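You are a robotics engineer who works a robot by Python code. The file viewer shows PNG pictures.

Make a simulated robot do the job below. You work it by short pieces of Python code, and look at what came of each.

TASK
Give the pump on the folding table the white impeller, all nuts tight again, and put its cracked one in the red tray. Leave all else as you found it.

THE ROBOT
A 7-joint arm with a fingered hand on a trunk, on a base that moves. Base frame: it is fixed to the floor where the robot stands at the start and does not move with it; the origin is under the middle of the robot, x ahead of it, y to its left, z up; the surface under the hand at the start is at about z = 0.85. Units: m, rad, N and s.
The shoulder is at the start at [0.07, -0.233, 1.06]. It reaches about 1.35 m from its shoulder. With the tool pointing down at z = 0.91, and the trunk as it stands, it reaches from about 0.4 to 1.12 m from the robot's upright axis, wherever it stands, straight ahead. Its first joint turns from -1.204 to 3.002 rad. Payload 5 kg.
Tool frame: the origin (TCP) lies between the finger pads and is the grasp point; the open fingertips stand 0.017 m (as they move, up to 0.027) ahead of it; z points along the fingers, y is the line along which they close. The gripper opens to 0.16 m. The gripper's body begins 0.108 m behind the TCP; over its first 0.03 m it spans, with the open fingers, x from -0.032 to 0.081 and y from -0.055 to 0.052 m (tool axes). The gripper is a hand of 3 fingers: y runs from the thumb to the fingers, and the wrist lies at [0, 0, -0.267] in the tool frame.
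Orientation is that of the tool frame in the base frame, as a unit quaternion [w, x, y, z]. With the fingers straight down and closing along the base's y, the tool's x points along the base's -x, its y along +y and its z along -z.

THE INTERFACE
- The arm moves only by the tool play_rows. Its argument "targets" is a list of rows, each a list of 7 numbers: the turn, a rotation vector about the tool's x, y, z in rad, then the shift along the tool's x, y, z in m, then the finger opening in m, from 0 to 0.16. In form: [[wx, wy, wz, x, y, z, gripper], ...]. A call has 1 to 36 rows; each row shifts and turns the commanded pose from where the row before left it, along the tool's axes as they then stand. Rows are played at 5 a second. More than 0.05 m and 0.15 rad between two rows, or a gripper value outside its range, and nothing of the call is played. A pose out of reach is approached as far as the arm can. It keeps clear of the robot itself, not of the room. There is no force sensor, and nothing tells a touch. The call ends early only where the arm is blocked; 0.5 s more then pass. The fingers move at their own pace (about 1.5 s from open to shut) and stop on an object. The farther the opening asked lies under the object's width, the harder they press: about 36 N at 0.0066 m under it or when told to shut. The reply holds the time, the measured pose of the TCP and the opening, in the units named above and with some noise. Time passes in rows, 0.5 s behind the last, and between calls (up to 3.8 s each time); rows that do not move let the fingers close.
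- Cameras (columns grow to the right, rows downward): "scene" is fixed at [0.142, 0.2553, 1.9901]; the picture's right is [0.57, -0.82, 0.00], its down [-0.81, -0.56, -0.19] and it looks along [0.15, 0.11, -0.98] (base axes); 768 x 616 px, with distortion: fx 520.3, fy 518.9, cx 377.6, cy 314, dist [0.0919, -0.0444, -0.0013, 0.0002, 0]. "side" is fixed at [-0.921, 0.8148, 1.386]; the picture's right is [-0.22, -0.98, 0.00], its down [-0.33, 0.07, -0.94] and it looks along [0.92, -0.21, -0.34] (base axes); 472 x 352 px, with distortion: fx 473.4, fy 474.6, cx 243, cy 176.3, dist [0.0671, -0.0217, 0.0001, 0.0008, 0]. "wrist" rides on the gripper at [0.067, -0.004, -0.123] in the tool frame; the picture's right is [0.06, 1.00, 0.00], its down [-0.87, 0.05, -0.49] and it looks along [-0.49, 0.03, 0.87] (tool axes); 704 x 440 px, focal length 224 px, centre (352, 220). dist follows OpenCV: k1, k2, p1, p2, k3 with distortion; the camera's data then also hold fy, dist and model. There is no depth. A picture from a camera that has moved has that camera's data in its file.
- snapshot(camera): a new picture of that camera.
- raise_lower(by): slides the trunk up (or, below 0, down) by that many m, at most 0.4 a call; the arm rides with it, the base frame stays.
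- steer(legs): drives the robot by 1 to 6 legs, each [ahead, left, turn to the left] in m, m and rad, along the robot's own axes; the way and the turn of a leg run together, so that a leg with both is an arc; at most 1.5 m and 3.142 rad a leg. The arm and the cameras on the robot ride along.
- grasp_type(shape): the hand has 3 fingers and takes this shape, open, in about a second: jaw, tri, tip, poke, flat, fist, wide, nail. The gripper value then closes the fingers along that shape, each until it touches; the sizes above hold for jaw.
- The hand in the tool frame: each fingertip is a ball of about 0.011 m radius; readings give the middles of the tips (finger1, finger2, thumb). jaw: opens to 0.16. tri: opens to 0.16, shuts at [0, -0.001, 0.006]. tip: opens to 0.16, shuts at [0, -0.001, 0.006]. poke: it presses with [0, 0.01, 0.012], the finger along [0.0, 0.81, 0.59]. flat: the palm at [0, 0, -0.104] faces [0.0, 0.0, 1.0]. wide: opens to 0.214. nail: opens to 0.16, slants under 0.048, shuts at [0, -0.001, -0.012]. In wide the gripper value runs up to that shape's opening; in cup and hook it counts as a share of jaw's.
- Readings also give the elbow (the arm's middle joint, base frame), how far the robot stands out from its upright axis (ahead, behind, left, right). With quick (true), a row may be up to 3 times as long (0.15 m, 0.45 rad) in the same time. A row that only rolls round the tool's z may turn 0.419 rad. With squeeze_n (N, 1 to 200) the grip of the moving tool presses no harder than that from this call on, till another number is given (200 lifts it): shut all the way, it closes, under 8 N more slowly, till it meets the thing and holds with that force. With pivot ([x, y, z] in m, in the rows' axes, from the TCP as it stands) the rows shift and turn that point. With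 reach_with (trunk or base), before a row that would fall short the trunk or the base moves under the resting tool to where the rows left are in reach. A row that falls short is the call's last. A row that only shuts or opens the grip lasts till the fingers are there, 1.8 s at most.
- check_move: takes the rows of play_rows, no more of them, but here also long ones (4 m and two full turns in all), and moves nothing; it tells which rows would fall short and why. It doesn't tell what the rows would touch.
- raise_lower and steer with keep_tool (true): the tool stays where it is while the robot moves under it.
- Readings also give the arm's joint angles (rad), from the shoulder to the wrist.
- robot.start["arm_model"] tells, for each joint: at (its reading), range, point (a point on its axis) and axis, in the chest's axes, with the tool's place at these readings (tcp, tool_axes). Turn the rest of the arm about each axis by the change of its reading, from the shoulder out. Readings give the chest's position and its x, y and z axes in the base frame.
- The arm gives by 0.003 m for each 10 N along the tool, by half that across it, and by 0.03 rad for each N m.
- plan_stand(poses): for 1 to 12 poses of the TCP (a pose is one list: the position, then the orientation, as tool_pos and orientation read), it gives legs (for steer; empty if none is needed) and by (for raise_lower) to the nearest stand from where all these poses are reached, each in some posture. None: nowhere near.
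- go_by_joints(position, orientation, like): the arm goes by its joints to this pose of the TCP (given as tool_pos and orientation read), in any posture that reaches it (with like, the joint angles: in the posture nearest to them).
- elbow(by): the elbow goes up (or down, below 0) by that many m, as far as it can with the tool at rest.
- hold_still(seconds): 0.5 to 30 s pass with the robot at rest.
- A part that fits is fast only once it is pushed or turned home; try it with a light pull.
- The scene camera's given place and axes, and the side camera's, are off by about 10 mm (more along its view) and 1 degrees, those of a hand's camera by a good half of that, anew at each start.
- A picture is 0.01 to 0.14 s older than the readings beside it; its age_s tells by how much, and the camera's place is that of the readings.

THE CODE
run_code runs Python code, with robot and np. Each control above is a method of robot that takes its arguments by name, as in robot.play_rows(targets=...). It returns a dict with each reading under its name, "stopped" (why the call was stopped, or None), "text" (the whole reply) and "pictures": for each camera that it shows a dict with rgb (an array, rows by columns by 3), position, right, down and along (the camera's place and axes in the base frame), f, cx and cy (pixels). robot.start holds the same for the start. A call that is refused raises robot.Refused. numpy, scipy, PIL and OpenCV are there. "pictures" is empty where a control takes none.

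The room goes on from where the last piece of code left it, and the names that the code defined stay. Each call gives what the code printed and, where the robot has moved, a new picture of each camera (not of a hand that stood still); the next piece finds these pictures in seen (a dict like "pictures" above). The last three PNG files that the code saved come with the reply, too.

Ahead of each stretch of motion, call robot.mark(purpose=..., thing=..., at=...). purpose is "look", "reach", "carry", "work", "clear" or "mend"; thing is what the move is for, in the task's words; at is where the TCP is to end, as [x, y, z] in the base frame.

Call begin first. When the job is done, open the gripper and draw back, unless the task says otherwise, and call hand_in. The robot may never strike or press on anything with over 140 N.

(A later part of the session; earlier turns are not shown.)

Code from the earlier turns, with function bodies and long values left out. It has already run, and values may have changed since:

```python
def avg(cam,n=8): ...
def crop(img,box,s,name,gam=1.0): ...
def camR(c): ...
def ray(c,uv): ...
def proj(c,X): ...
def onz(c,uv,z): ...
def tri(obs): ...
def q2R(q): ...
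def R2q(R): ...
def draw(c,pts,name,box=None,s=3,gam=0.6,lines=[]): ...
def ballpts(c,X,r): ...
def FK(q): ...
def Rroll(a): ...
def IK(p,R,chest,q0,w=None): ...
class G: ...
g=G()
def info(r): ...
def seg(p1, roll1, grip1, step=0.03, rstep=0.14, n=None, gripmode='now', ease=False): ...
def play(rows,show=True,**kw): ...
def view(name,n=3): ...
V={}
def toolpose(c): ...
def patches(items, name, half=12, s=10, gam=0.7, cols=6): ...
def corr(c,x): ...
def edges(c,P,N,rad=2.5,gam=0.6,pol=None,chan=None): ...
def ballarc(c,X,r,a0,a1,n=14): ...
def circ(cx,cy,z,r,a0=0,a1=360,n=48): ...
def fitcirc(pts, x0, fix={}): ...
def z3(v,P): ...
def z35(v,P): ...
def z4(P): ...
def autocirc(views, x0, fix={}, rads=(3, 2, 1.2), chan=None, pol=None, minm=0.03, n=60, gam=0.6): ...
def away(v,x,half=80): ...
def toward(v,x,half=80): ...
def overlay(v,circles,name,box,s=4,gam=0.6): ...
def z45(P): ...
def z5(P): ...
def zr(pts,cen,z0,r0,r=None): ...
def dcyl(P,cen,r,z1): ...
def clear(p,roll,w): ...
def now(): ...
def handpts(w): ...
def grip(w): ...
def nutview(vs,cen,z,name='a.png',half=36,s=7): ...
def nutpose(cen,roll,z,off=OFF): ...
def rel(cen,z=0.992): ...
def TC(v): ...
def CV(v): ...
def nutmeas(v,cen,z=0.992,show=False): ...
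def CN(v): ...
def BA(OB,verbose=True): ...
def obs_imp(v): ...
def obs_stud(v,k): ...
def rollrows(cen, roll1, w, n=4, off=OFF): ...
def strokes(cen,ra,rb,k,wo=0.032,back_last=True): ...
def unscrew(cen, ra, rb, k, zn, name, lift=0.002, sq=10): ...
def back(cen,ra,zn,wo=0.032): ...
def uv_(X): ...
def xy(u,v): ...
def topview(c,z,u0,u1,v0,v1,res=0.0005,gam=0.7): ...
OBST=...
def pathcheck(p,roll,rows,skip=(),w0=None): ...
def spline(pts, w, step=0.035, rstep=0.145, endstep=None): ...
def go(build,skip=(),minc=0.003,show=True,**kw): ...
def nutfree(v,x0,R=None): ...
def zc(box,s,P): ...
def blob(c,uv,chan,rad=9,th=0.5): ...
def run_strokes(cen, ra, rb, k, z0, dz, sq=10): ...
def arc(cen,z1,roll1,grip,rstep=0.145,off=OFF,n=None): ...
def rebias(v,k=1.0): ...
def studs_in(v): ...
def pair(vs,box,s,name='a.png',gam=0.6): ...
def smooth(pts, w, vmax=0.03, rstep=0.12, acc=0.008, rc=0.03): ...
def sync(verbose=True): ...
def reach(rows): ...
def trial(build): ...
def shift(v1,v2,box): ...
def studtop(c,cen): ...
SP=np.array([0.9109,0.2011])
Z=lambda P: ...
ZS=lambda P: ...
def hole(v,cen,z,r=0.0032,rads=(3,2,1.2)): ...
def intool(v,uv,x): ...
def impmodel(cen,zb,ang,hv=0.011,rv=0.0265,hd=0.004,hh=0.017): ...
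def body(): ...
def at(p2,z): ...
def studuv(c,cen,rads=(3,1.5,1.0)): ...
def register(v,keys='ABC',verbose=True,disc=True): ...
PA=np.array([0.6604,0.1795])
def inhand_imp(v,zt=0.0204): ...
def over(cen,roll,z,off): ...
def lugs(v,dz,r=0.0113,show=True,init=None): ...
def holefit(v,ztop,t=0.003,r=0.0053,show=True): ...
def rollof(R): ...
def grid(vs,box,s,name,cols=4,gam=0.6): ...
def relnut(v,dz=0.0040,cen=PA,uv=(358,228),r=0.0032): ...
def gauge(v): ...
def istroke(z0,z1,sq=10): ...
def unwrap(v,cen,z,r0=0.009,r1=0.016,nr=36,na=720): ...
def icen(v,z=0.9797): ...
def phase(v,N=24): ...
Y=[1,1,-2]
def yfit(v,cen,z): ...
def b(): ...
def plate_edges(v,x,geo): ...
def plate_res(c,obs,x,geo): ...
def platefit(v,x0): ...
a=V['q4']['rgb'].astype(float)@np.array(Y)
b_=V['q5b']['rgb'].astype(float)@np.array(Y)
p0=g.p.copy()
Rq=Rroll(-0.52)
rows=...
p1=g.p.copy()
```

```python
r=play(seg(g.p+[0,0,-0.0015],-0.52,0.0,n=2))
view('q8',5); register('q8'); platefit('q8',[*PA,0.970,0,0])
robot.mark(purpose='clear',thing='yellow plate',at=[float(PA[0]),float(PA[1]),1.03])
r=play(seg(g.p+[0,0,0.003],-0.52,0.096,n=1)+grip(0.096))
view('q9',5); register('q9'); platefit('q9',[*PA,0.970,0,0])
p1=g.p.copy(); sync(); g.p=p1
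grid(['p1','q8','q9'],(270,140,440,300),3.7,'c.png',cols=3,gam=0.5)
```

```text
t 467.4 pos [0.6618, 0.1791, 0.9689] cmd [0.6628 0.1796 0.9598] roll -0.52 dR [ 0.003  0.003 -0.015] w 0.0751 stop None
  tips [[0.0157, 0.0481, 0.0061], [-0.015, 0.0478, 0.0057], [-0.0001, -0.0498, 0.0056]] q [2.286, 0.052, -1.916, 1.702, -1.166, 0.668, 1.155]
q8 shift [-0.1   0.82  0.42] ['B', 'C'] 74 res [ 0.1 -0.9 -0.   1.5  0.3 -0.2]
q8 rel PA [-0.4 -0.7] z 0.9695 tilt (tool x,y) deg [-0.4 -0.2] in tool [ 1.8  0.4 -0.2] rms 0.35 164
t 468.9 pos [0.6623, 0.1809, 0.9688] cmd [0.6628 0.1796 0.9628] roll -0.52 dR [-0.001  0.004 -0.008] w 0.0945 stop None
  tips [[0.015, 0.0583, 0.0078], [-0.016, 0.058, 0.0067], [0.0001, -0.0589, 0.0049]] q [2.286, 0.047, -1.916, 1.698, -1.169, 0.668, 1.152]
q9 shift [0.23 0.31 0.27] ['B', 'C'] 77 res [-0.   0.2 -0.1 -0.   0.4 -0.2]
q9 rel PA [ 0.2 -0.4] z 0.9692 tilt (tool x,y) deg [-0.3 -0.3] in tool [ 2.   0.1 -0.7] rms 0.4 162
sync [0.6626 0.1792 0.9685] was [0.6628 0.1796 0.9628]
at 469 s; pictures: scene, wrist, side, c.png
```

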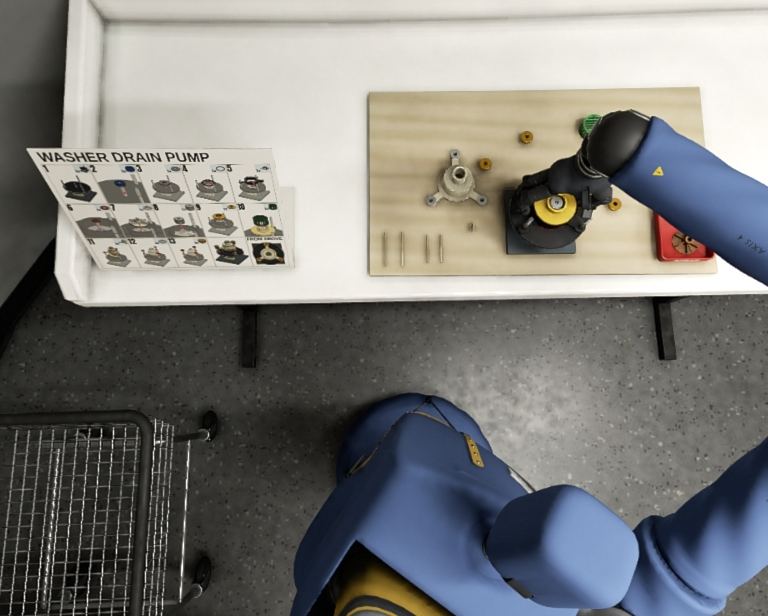

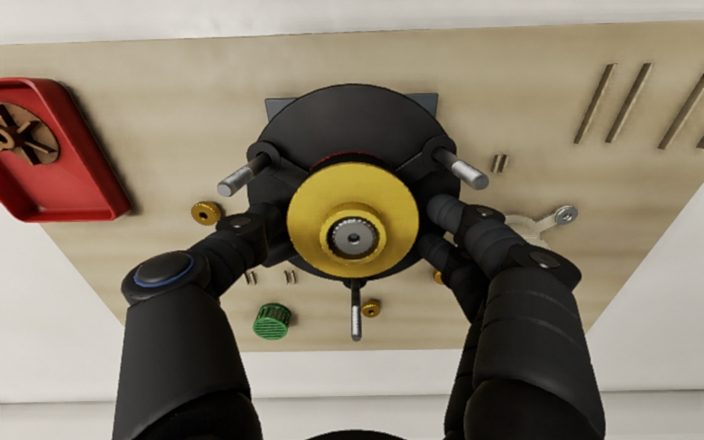

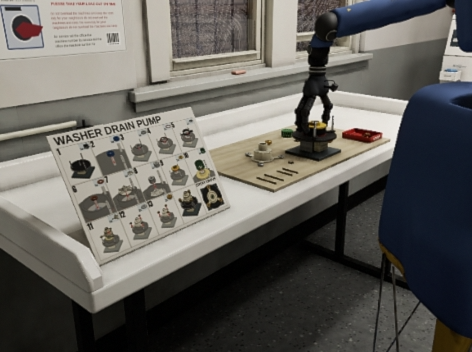

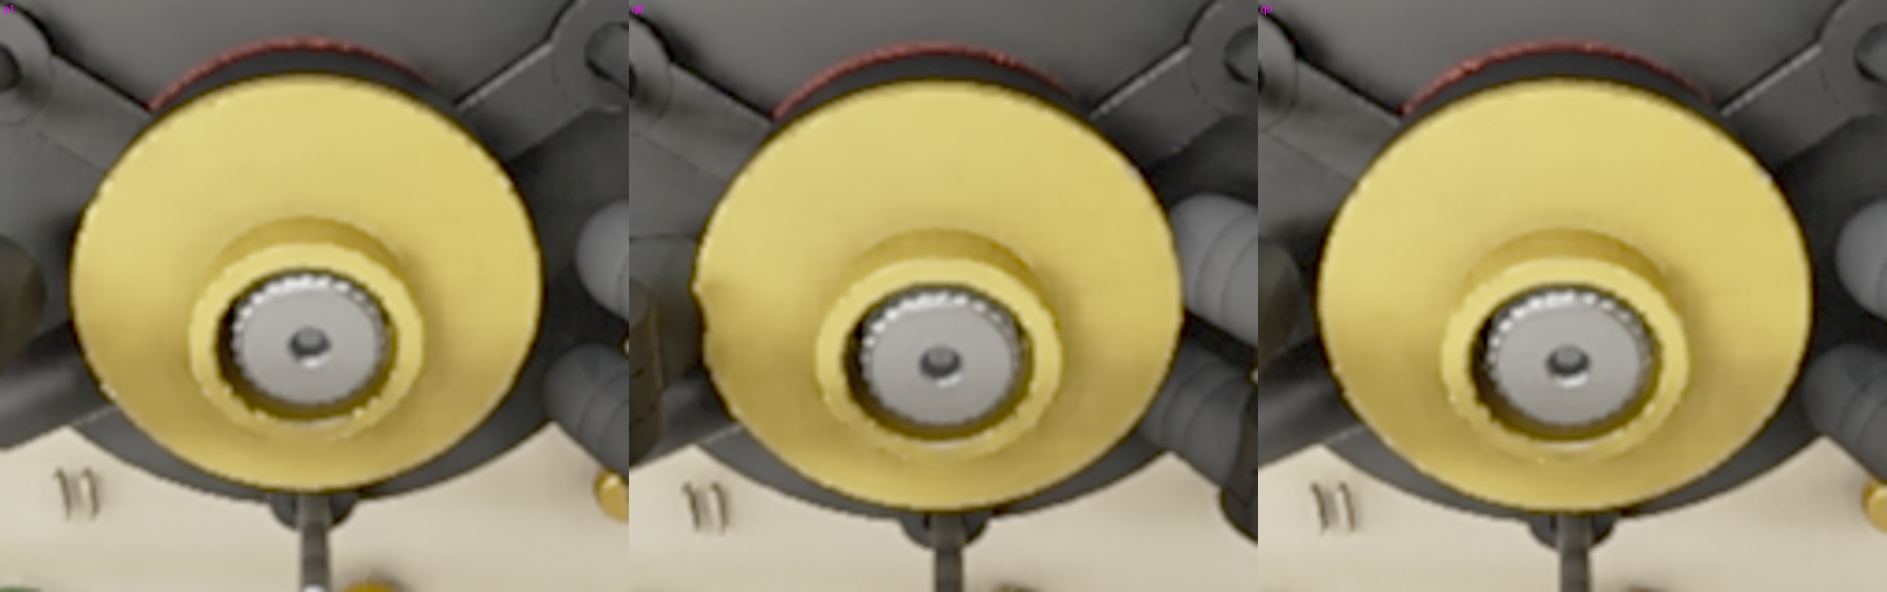

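```python
OBST['plate']=(np.array(PA),0.0427,0.9695); OBST['collar']=(np.array(PA),0.020,0.982)
g.b=np.array([-0.0004,-0.0003,0.0058])
robot.mark(purpose='reach',thing='green strainer',at=[float(SP[0]),float(SP[1]),0.8855])
def b():
    p0=g.p.copy()
    rows=smooth([(p0+[0,0,0.072],-0.52),(at((PA+SP)/2,1.04),-0.52),(nutpose(SP,-0.52,0.975,0.0013),-0.52),(nutpose(SP,-0.52,0.912,0.0013),-0.52)],0.096,vmax=0.035,rstep=0.14,acc=0.009)
    for i,row in enumerate(rows): row[6]=float(np.interp(i,[4,9],[0.096,0.066]))
    g.grip=0.066
    return rows
rows=trial(b); ok,t=reach(rows); print(len(rows),ok,t,pathcheck(g.p,g.roll,rows))
if ok:
    r=go(b); view('t0'); rebias('t0')
    G=[-1,1.5,-0.5]
    def sfit(v,cen,z,fixz=False):
        p,R=TC(v); p=p+V[v].get('shift',0); c=CV(v); a=np.degrees(np.arctan2(cen[1]-c['position'][1],cen[0]-c['position'][0]))
        x,e,n=autocirc([(c,a-100,a+100)],[*cen,z,0.0247],fix={3:0.0247,2:z} if fixz else {3:0.0247},chan=G,pol=-1,n=90,rads=(4,2,1.2)); d=R.T@(x[:3]-p); print(v,x,e,n,'in tool',(d*1000).round(1)); return x,d
    sfit('s6',SP,0.8865); sfit('s6',SP,0.8865,True); sfit('t0',SP,0.8865); sfit('t0',SP,0.8865,True)
    grid(['s6','t0'],(230,120,480,320),3.5,'a.png',cols=2)
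```

```text
14 True every row is in reach
fingertips at the last pose, as now bent (base frame): [[0.87, 0.242, 0.905], [0.896, 0.256, 0.906], [0.941, 0.146, 0.907]] (np.float64(0.0057), 'plate', 0)
rows 14 clearance (np.float64(0.0057), 'plate', 0)
t 472.7 pos [0.9117, 0.1991, 0.9116] cmd [0.9119 0.2003 0.9062] roll -0.52 dR [-0.003  0.003 -0.008] w 0.0658 stop None
  tips [[0.0152, 0.0439, 0.0064], [-0.0153, 0.0427, 0.0065], [0.0, -0.0454, 0.0049]] q [2.11, -0.237, -2.293, 0.953, -1.159, 0.906, 0.675]
bias mm [-0.8 -0.9  5.4] tilt [-0.0017  0.003  -0.0092]
s6 [0.9084 0.1993 0.8901 0.0247] 0.31 50 in tool [ 3.   2.  -5.1]
s6 [0.911  0.201  0.8865 0.0247] 0.37 41 in tool [-0.1  2.1 -1.4]
t0 [0.9107 0.1996 0.8873 0.0247] 0.25 50 in tool [ 0.2  0.4 24.3]
t0 [0.9112 0.1999 0.8865 0.0247] 0.26 50 in tool [-0.4  0.5 25.1]
at 473 s; pictures: scene, wrist, side, a.png
```

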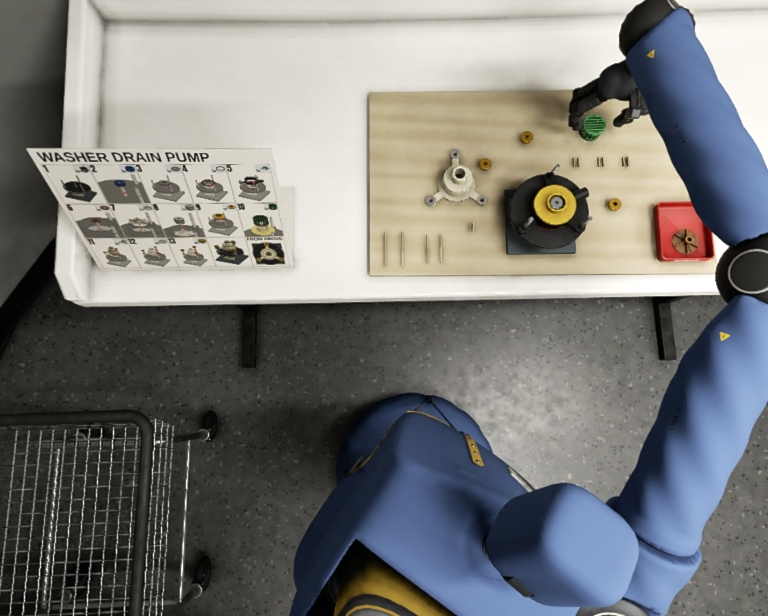

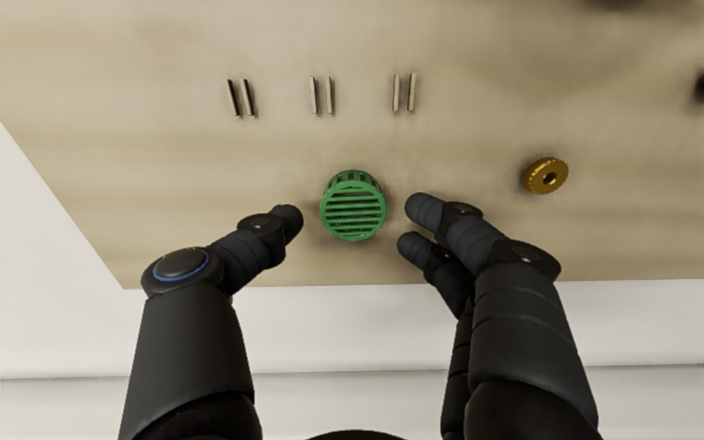

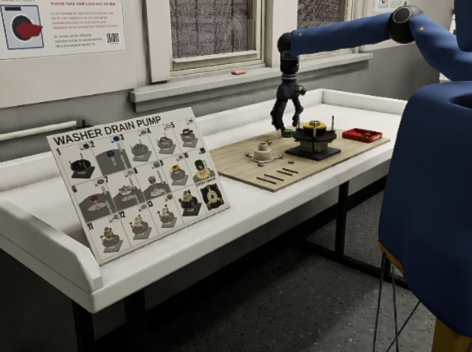

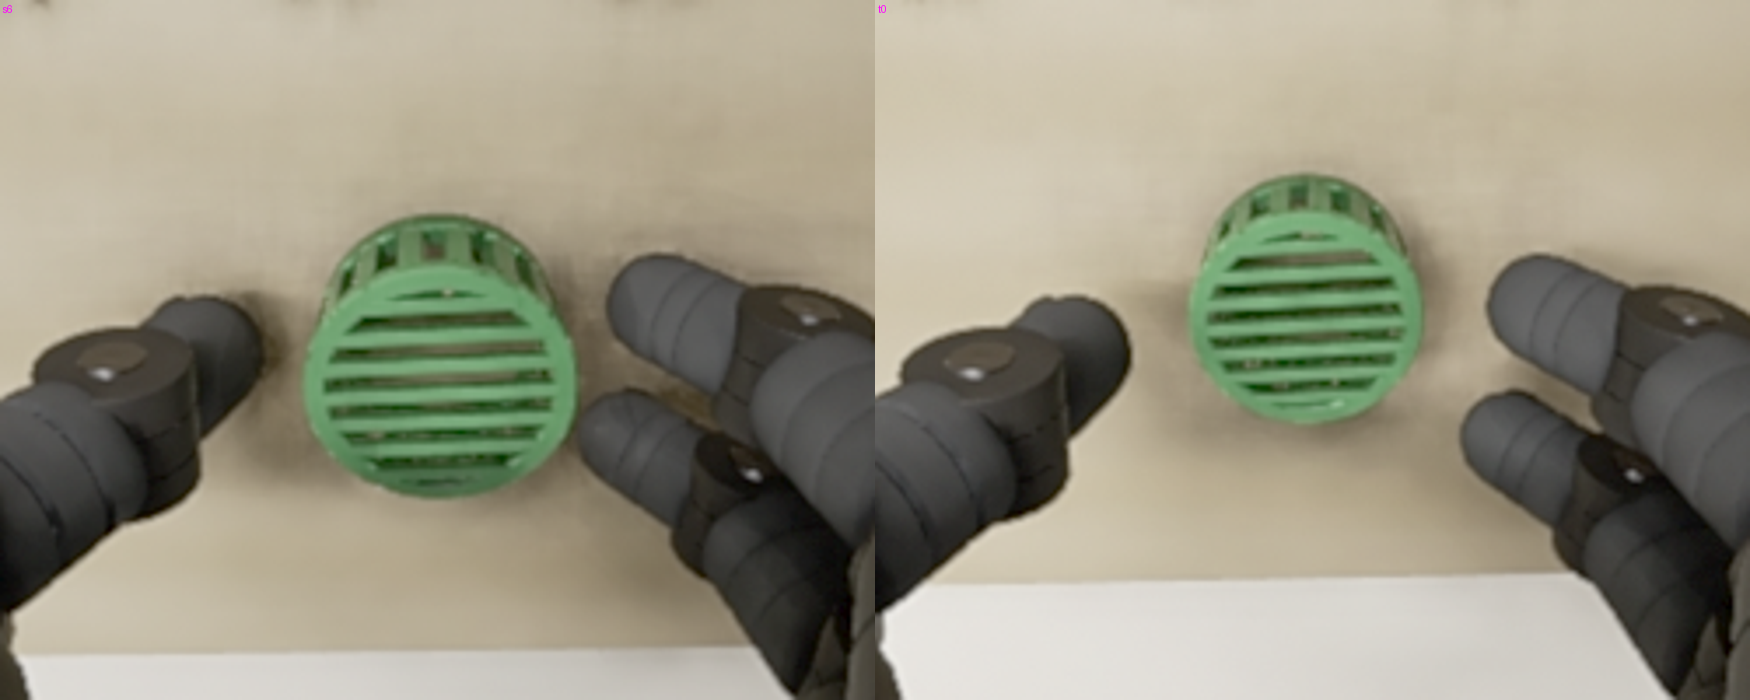

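```python
d=g.R@np.array([-0.0003,-0.0010,0.0260]); p0=g.p.copy()
r=play(seg(p0+d*0.45,-0.52,0.066,n=1)+seg(p0+d*0.82,-0.52,0.066,n=1)+seg(p0+d,-0.52,0.066,n=1))
view('t1'); x,d=sfit('t1',SP,0.8865,True)
if abs(d[0])<0.002 and abs(d[1]-0.0017)<0.002:
    robot.mark(purpose='carry',thing='green strainer',at=[float(PA[0]),float(PA[1]),0.9945])
    r=play(grip(0.0),squeeze_n=7); view('t2'); sfit('t2',SP,0.8865,True)
    grid(['s5','t2'],(230,120,480,320),3.5,'a.png',cols=2)
```

```text
t 473.8 pos [0.9111, 0.1968, 0.8865] cmd [0.9127 0.1996 0.8802] roll -0.52 dR [-0.001  0.002 -0.008] w 0.0658 stop None
  tips [[0.0152, 0.0439, 0.0064], [-0.0153, 0.0427, 0.0065], [0.0, -0.0454, 0.0049]] q [2.073, -0.22, -2.253, 0.963, -1.178, 0.841, 0.67]
t1 [0.911  0.2    0.8865 0.0247] 0.38 48 in tool [-0.3  2.6 -0.4]
t 475.3 pos [0.9108, 0.1971, 0.8864] cmd [0.9127 0.1996 0.8802] roll -0.52 dR [-0.001  0.002 -0.008] w 0.041 stop None
  tips [[0.0149, 0.0309, 0.0074], [-0.0153, 0.0318, 0.0055], [0.0002, -0.0318, 0.005]] q [2.073, -0.22, -2.255, 0.963, -1.178, 0.843, 0.67]
t2 [0.9108 0.2    0.8865 0.0247] 0.39 37 in tool [-0.3  2.3 -0.5]
at 475 s; pictures: scene, wrist, side, a.png
```

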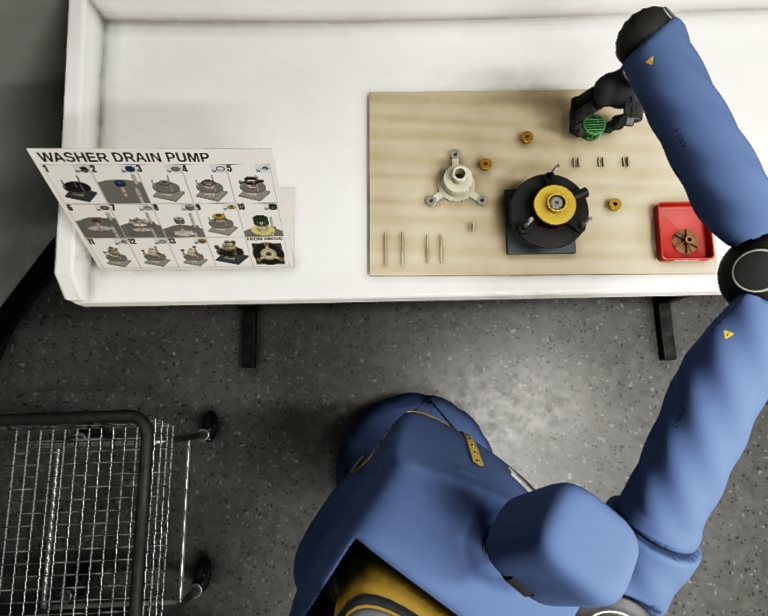

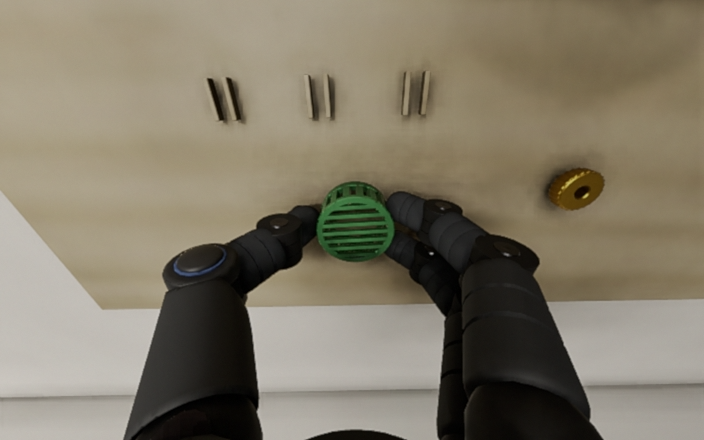

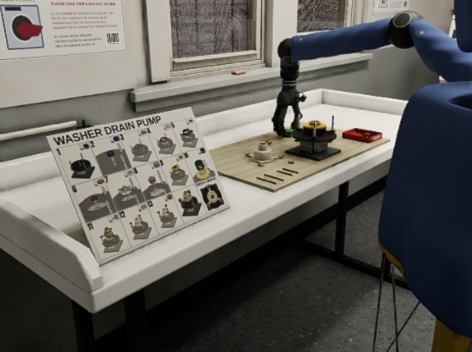

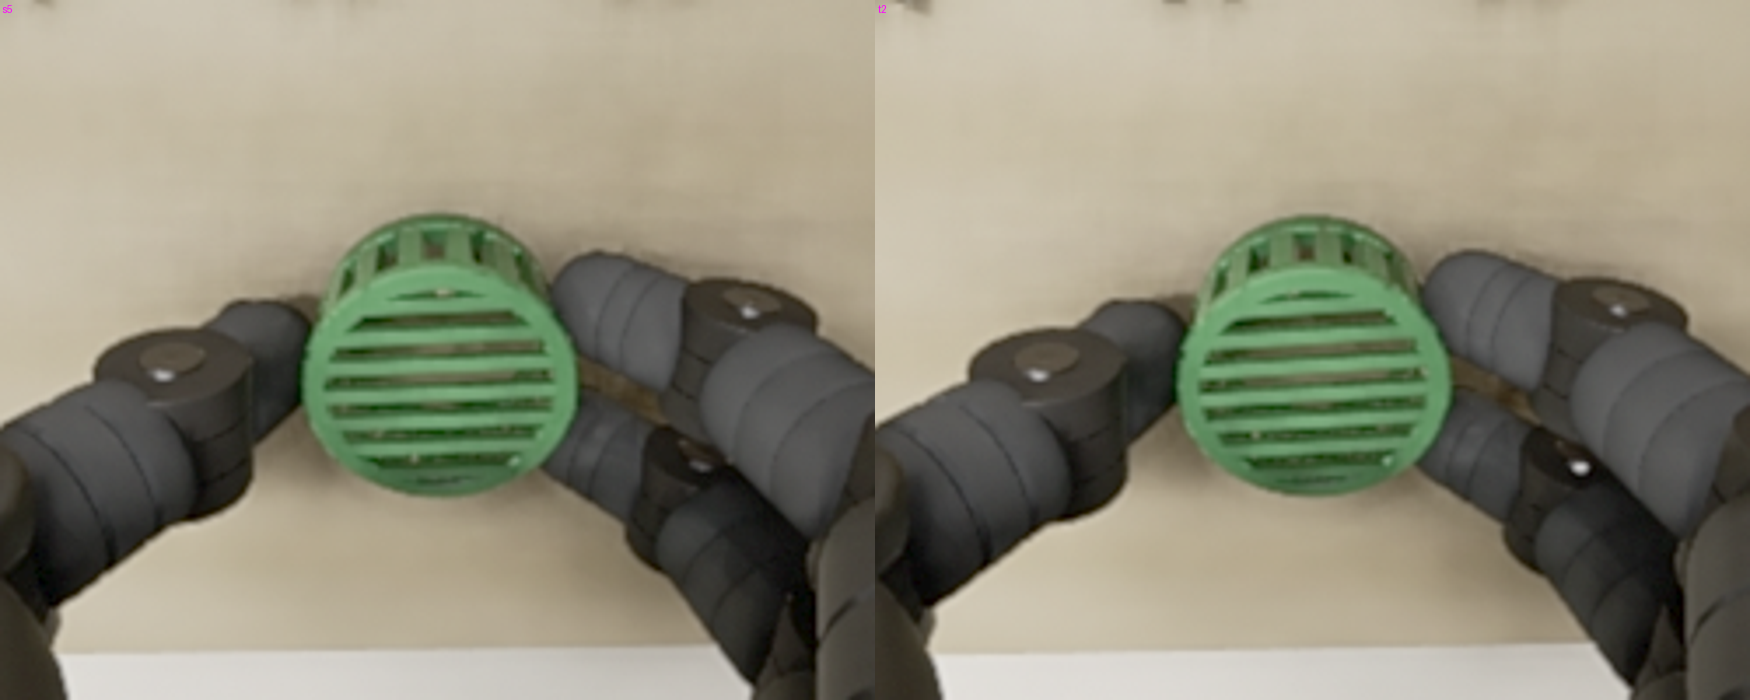

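```python
OBST.pop('strainer',None)
g.b=np.array([-0.0008,-0.0008,0.0056])
def b():
    p0=g.p.copy()
    return smooth([(p0+[0,0,0.085],-0.52),(at(PA+(SP-PA)*0.6,1.047),-0.52),(nutpose(PA,-0.52,1.048,0.002),-0.52),(nutpose(PA,-0.52,1.013,0.002),-0.52)],0.0,vmax=0.032,acc=0.007)
rows=trial(b); ok,t=reach(rows); print(len(rows),ok,t,pathcheck(g.p,g.roll,[r_[:6]+[0.043] for r_ in rows]))
if ok:
    r=go(b); view('t3'); rebias('t3'); register('t3'); p,R=TC('t3')
    x,d=sfit('t3',PA,p[2]+V['t3']['shift'][2]+0.0008,True); print('rel PA',((x[:2]-PA)*1000).round(1))
    for v in ['s1','s2']:
        register(v); x,d=sfit(v,PA,0.9957,True); print('rel PA',((x[:2]-PA)*1000).round(1))
    grid(['s2','t3'],(230,120,480,320),3.5,'a.png',cols=2)
```

```text
16 True every row is in reach
fingertips at the last pose, as now bent (base frame): [[0.634, 0.198, 1.006], [0.659, 0.214, 1.007], [0.678, 0.151, 1.008]] (np.float64(0.0176), 'collar', 15)
rows 16 clearance (np.float64(0.0142), 'collar', 15)
t 479.5 pos [0.6609, 0.1778, 1.014] cmd [0.6622 0.1786 1.0074] roll -0.52 dR [-0.001  0.004 -0.008] w 0.0 stop None
  tips [[0.0151, 0.0058, 0.0058], [-0.0148, 0.0072, 0.0047], [0.0005, -0.006, 0.0039]] q [2.34, 0.049, -1.908, 1.665, -1.199, 0.737, 1.114]
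bias mm [-0.8 -0.9  6.4] tilt [-0.0004  0.0044 -0.0092]
t3 shift [-0.56  0.16  0.78] ['B', 'C'] 65 res [ 0.2  1.9 -0.6 -1.6  0.7 -1. ]
Traceback (most recent call last):
  File "code135", line 17, in sfit
    x,e,n=autocirc([(c,a-100,a+100)],[*cen,z,0.0247],fix={3:0.0247,2:z} if fixz else {3:0.0247},chan=G,pol=-1,n=90,rads=(4,2,1.2)); d=R.T@(x[:3]-p); print(v,x,e,n,'in tool',(d*1000).round(1)); return x,d
          ~~~~~~~~^^^^^^^^^^^^^^^^^^^^^^^^^^^^^^^^^^^^^^^^^^^^^^^^^^^^^^^^^^^^^^^^^^^^^^^^^^^^^^^^^^^^^^^^^^^^^^^^^^^^^^^^^^^^^^^^
  File "code14", line 13, in autocirc
    x,e=fitcirc(pts,x,fix)
        ~~~~~~~^^^^^^^^^^^
  File "code13", line 33, in fitcirc
    s=least_squares(f,np.array(x0,float)[free],loss='soft_l1',f_scale=0.25,x_scale=0.001); return full(s.x),np.sqrt(np.mean(s.fun**2))
  File "code13", line 32, in f
    x=full(y); X=O+D*((x[2]-O[:,2])/D[:,2])[:,None]; return (np.hypot(X[:,0]-x[0],X[:,1]-x[1])-x[3])*1000
                            ~^^^^^
IndexError: too many indices for array: array is 1-dimensional, but 2 were indexed
at 480 s; pictures: scene, wrist, side
```

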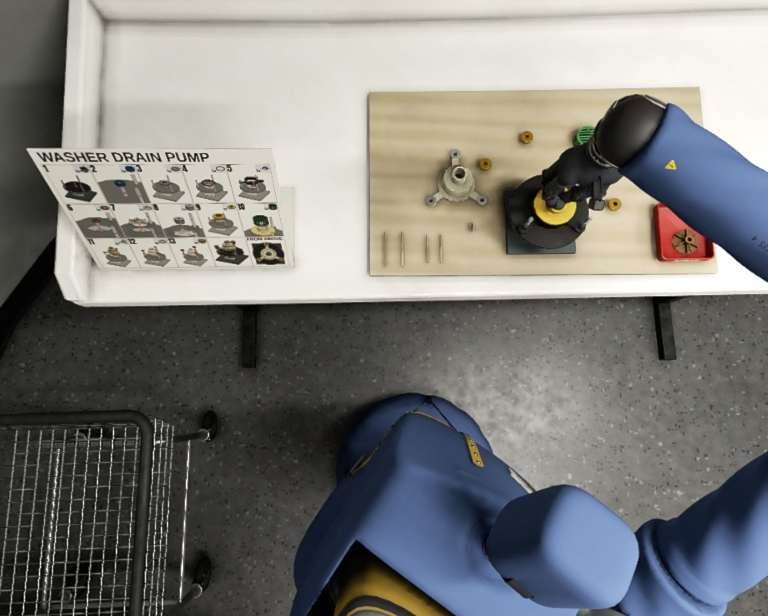

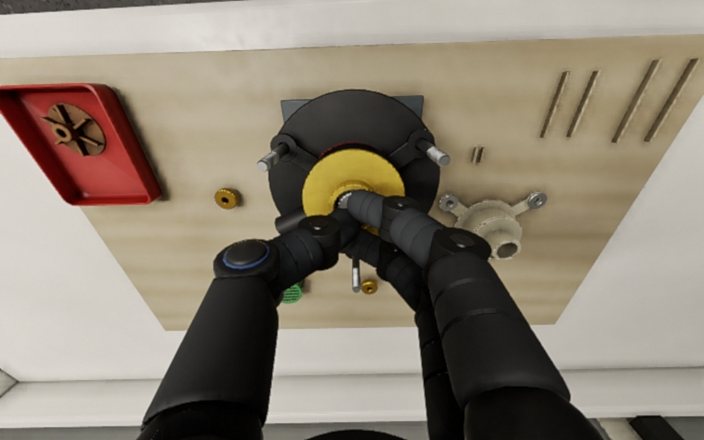

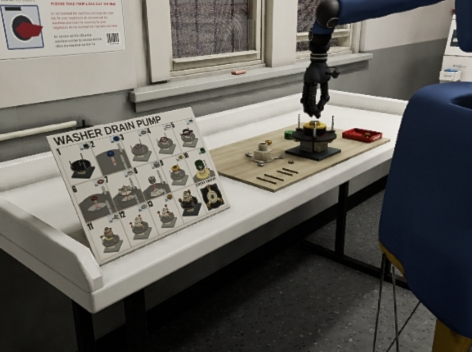

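```python
S=avg('scene',8); crop(S['rgb'],(555,100,635,180),10,'a.png',0.8)
S2=avg('side',10); crop(S2['rgb'],(270,110,320,150),16,'b.png',0.7)
view('t3b',8); crop(V['t3b']['rgb'],(260,260,330,320),12,'c.png',0.7)
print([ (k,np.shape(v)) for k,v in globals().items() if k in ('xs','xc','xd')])
```

```text
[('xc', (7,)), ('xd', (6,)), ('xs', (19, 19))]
at 480 s; pictures: a.png, b.png, c.png
```

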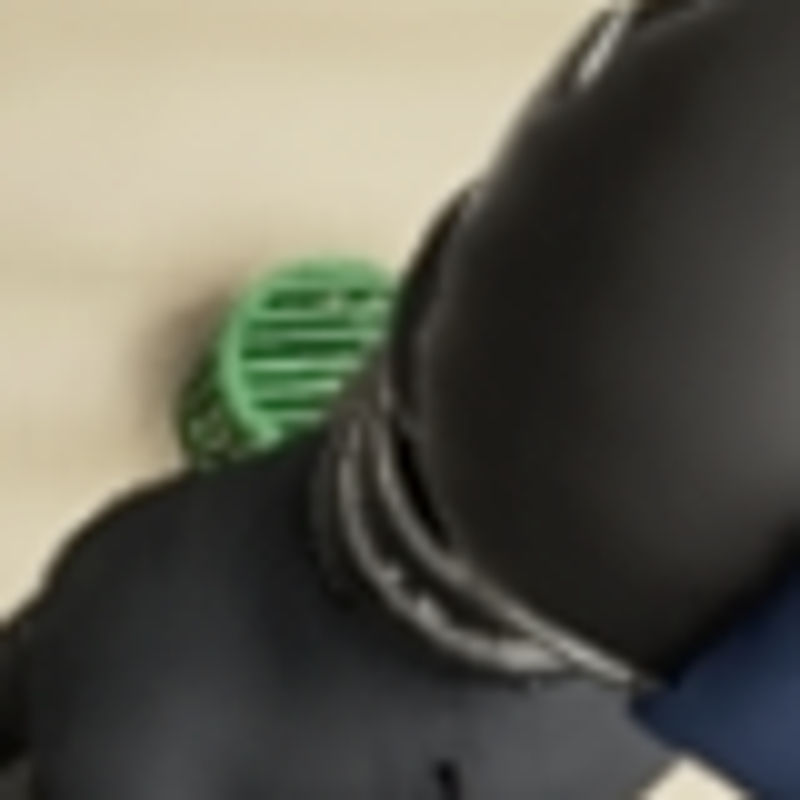

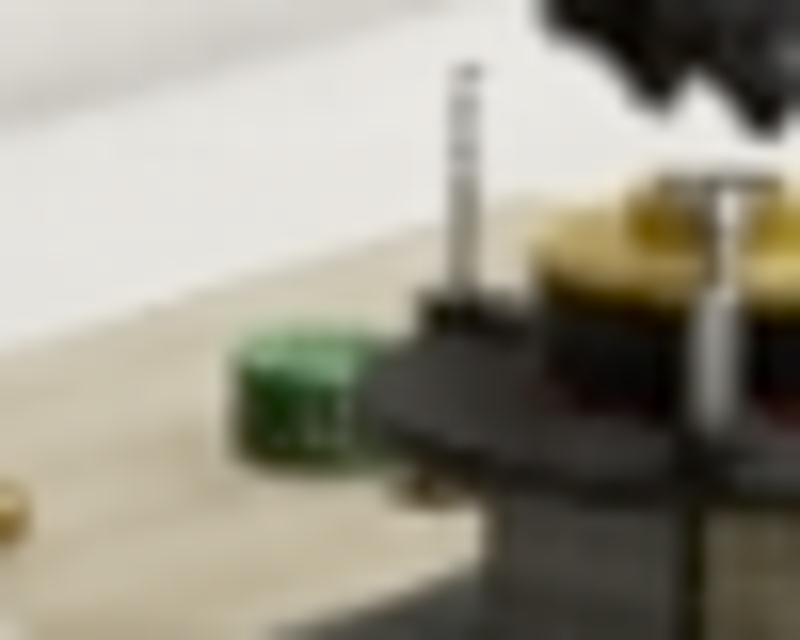

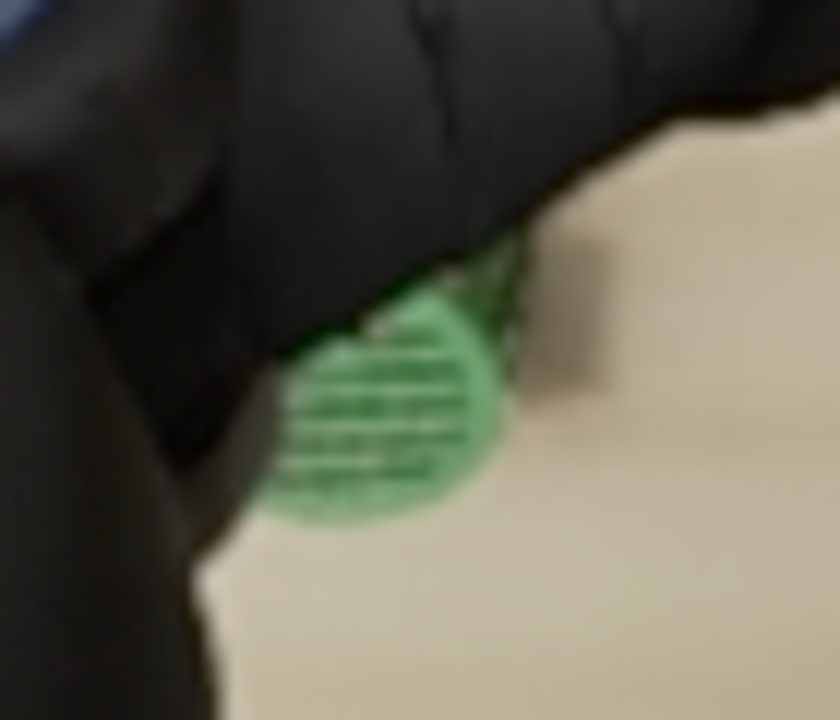

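```python
register('t3b'); c=CV('t3b')
X=onz(c,(260+365/12,260+405/12),0.8865); print(X)
a=np.degrees(np.arctan2(X[1]-c['position'][1],X[0]-c['position'][0]))
x,e,n=autocirc([(c,a-25,a+110)],[*X,0.0247],fix={2:0.8865,3:0.0247},chan=G,pol=-1,n=90,rads=(2,1.5,1.2)); print(x,e,n)
overlay('t3b',[x],'a.png',(260,260,330,320),12,0.7)
SP2=x[:2].copy()
OBST['strainer']=(SP2,0.0247,0.887)
g.b=np.array([-0.0008,-0.0009,0.0058])
def b():
    p0=g.p.copy()
    rows=smooth([(p0+[0,0,0.028],-0.52),(at(PA+(SP2-PA)*0.55,1.04),-0.52),(nutpose(SP2,-0.52,0.975,0.0016),-0.52),(nutpose(SP2,-0.52,0.915,0.0016),-0.52)],0.0,vmax=0.035,rstep=0.14,acc=0.009)
    for i,row in enumerate(rows): row[6]=float(np.interp(i,[1,6],[0.0,0.068]))
    g.grip=0.068
    return rows
rows=trial(b); ok,t=reach(rows); print(len(rows),ok,t,pathcheck(g.p,g.roll,rows))
```

```text
t3b shift [-0.55  0.16  0.76] ['B', 'C'] 65 res [ 0.2  1.7 -0.5 -1.5  0.6 -1. ]
[0.8792 0.2031 0.8865]
[0.881  0.1958 0.8865 0.0247] 0.44 29
13 True every row is in reach
fingertips at the last pose, as now bent (base frame): [[0.866, 0.192, 0.908], [0.892, 0.207, 0.909], [0.885, 0.189, 0.91]] (np.float64(0.0163), 'collar', 0)
at 480 s; pictures: scene, wrist, side, a.png
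```

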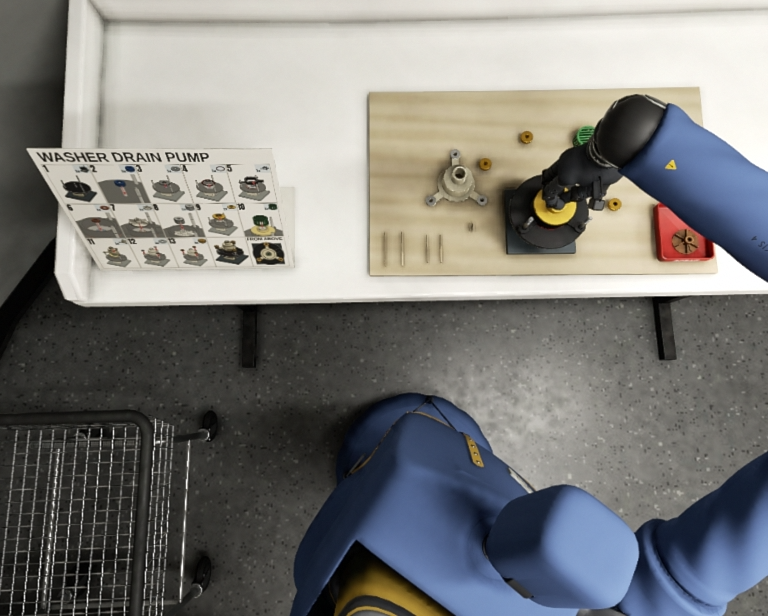

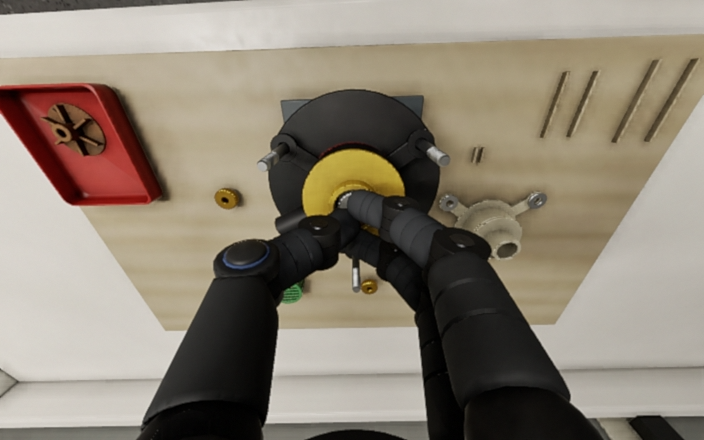

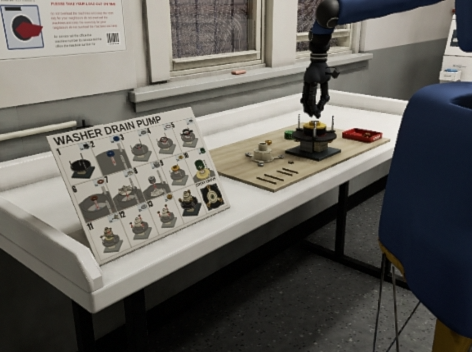

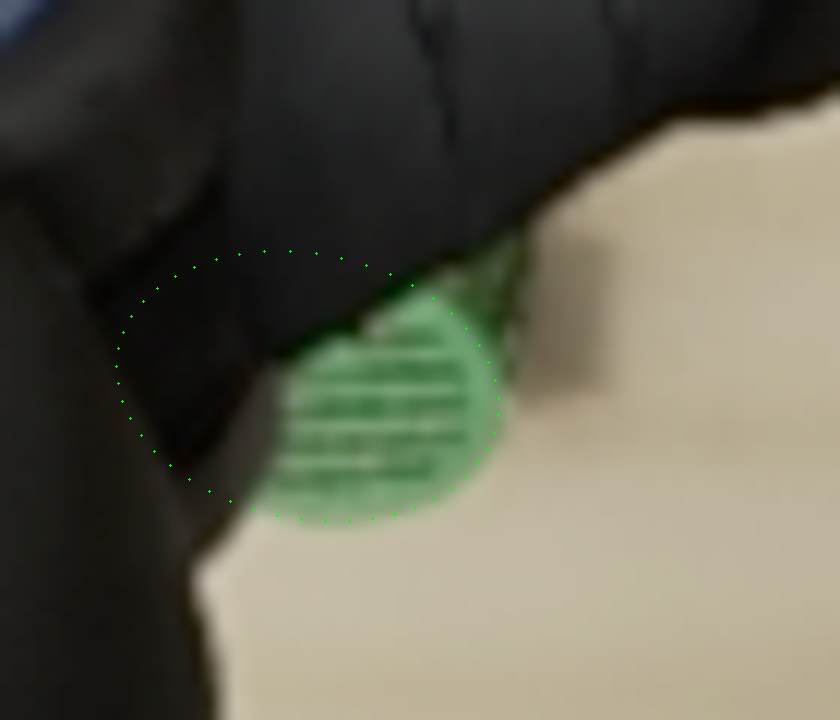

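```python
robot.mark(purpose='mend',thing='green strainer',at=[float(SP2[0]),float(SP2[1]),0.882])
r=go(b); view('t4',5); rebias('t4')
x,d=sfit('t4',SP2,0.8865); x,d=sfit('t4',SP2,0.8865,True)
grid(['t0','t4'],(290,150,420,260),7,'a.png',cols=2)
```

```text
rows 13 clearance (np.float64(0.0163), 'collar', 0)
t 483.2 pos [0.8822, 0.1936, 0.9139] cmd [0.8825 0.1953 0.9092] roll -0.52 dR [-0.001  0.004 -0.008] w 0.0671 stop None
  tips [[0.015, 0.0431, 0.0057], [-0.0141, 0.0443, 0.0061], [0.0001, -0.0464, 0.0045]] q [2.136, -0.178, -2.217, 1.082, -1.162, 0.831, 0.737]
bias mm [-0.1 -2.1  4.6] tilt [-0.0011  0.0034 -0.0086]
t4 [0.8807 0.1958 0.8871 0.0247] 0.22 50 in tool [ 0.1  3.1 26.7]
t4 [0.8811 0.196  0.8865 0.0247] 0.23 50 in tool [-0.3  3.1 27.3]
at 483 s; pictures: scene, wrist, side, a.png
```

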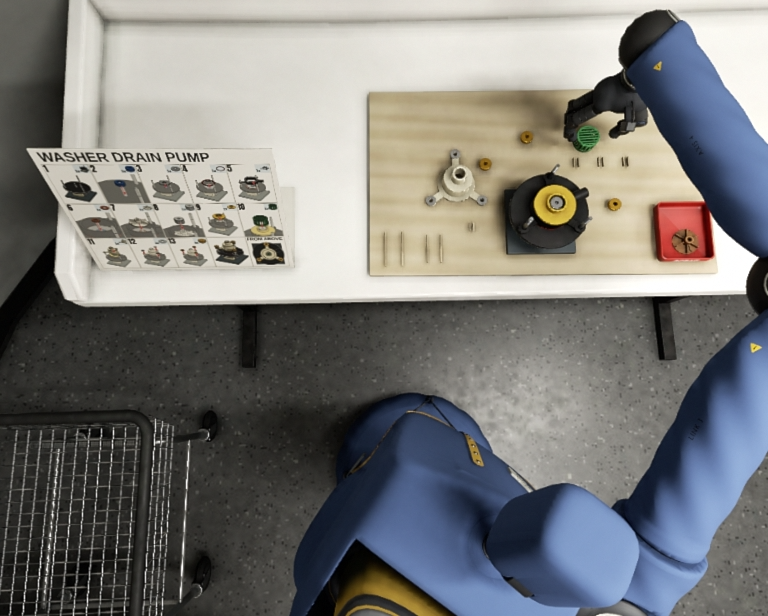

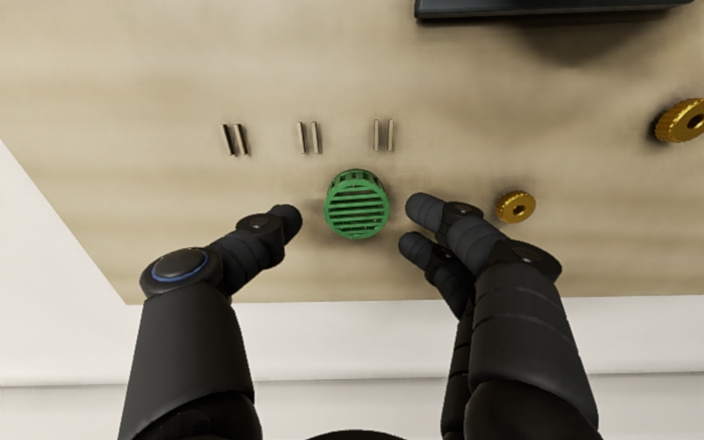

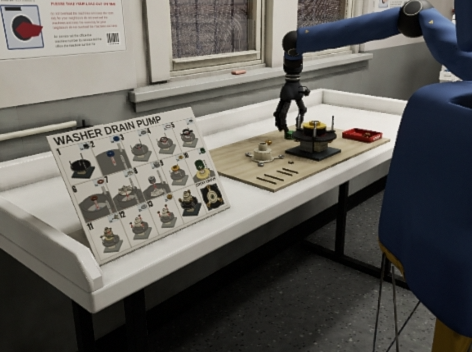

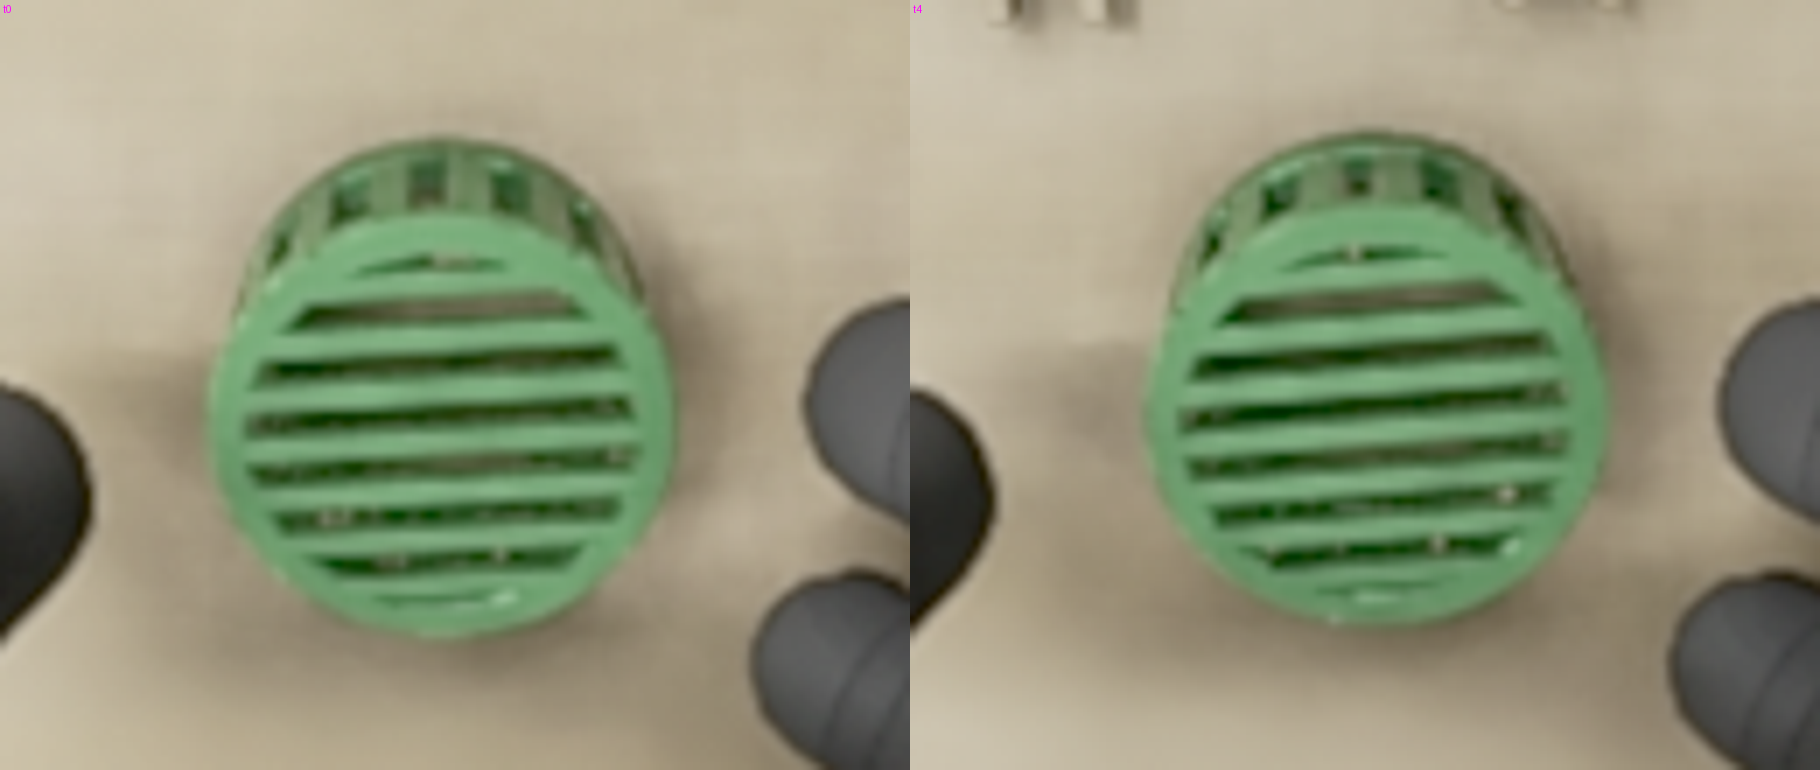

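```python
d=g.R@np.array([-0.0002,0.0013,0.0318]); p0=g.p.copy()
r=play(seg(p0+d*0.42,-0.52,0.068,n=1)+seg(p0+d*0.8,-0.52,0.068,n=1)+seg(p0+d,-0.52,0.068,n=1))
view('t5'); x,d=sfit('t5',SP2,0.8865,True)
if abs(d[0])<0.002 and abs(d[1]-0.0017)<0.002:
    r=play(grip(0.0),squeeze_n=13); view('t6')
    robot.mark(purpose='carry',thing='green strainer',at=[float(PA[0]),float(PA[1]),0.991])
    r=play(seg(g.p+[0,0,0.004],-0.52,0.0,n=1)+seg(g.p+[0,0,0.012],-0.52,0.0,n=2)); view('t7')
    print(shift('t6','t7',(325,205,385,255)))
    grid(['t6','t7'],(260,150,450,290),4.8,'a.png',cols=2)
```

```text
t 484.3 pos [0.8827, 0.1961, 0.8833] cmd [0.8821 0.1965 0.8774] roll -0.52 dR [-0.001  0.004 -0.008] w 0.0672 stop None
  tips [[0.015, 0.0431, 0.0057], [-0.0141, 0.0443, 0.0061], [0.0001, -0.0464, 0.0045]] q [2.107, -0.175, -2.224, 1.103, -1.126, 0.796, 0.771]
t5 [0.88   0.1967 0.8865 0.0247] 0.36 48 in tool [ 1.9  2.  -4.3]
t 485.8 pos [0.8827, 0.1957, 0.883] cmd [0.8821 0.1965 0.8774] roll -0.52 dR [-0.001  0.004 -0.008] w 0.0418 stop None
  tips [[0.0149, 0.0309, 0.0066], [-0.0154, 0.0301, 0.0063], [0.0002, -0.0326, 0.0051]] q [2.107, -0.173, -2.222, 1.103, -1.126, 0.796, 0.771]
t 486.9 pos [0.881, 0.1954, 0.8989] cmd [0.8821 0.1965 0.8934] roll -0.52 dR [-0.001  0.004 -0.008] w 0.0406 stop None
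  tips [[0.0149, 0.0309, 0.0066], [-0.0154, 0.0301, 0.0063], [0.0, -0.031, 0.005]] q [2.124, -0.178, -2.222, 1.093, -1.14, 0.817, 0.757]
(array([1.08, 0.53]), 0.938)
at 487 s; pictures: scene, wrist, side, a.png
```

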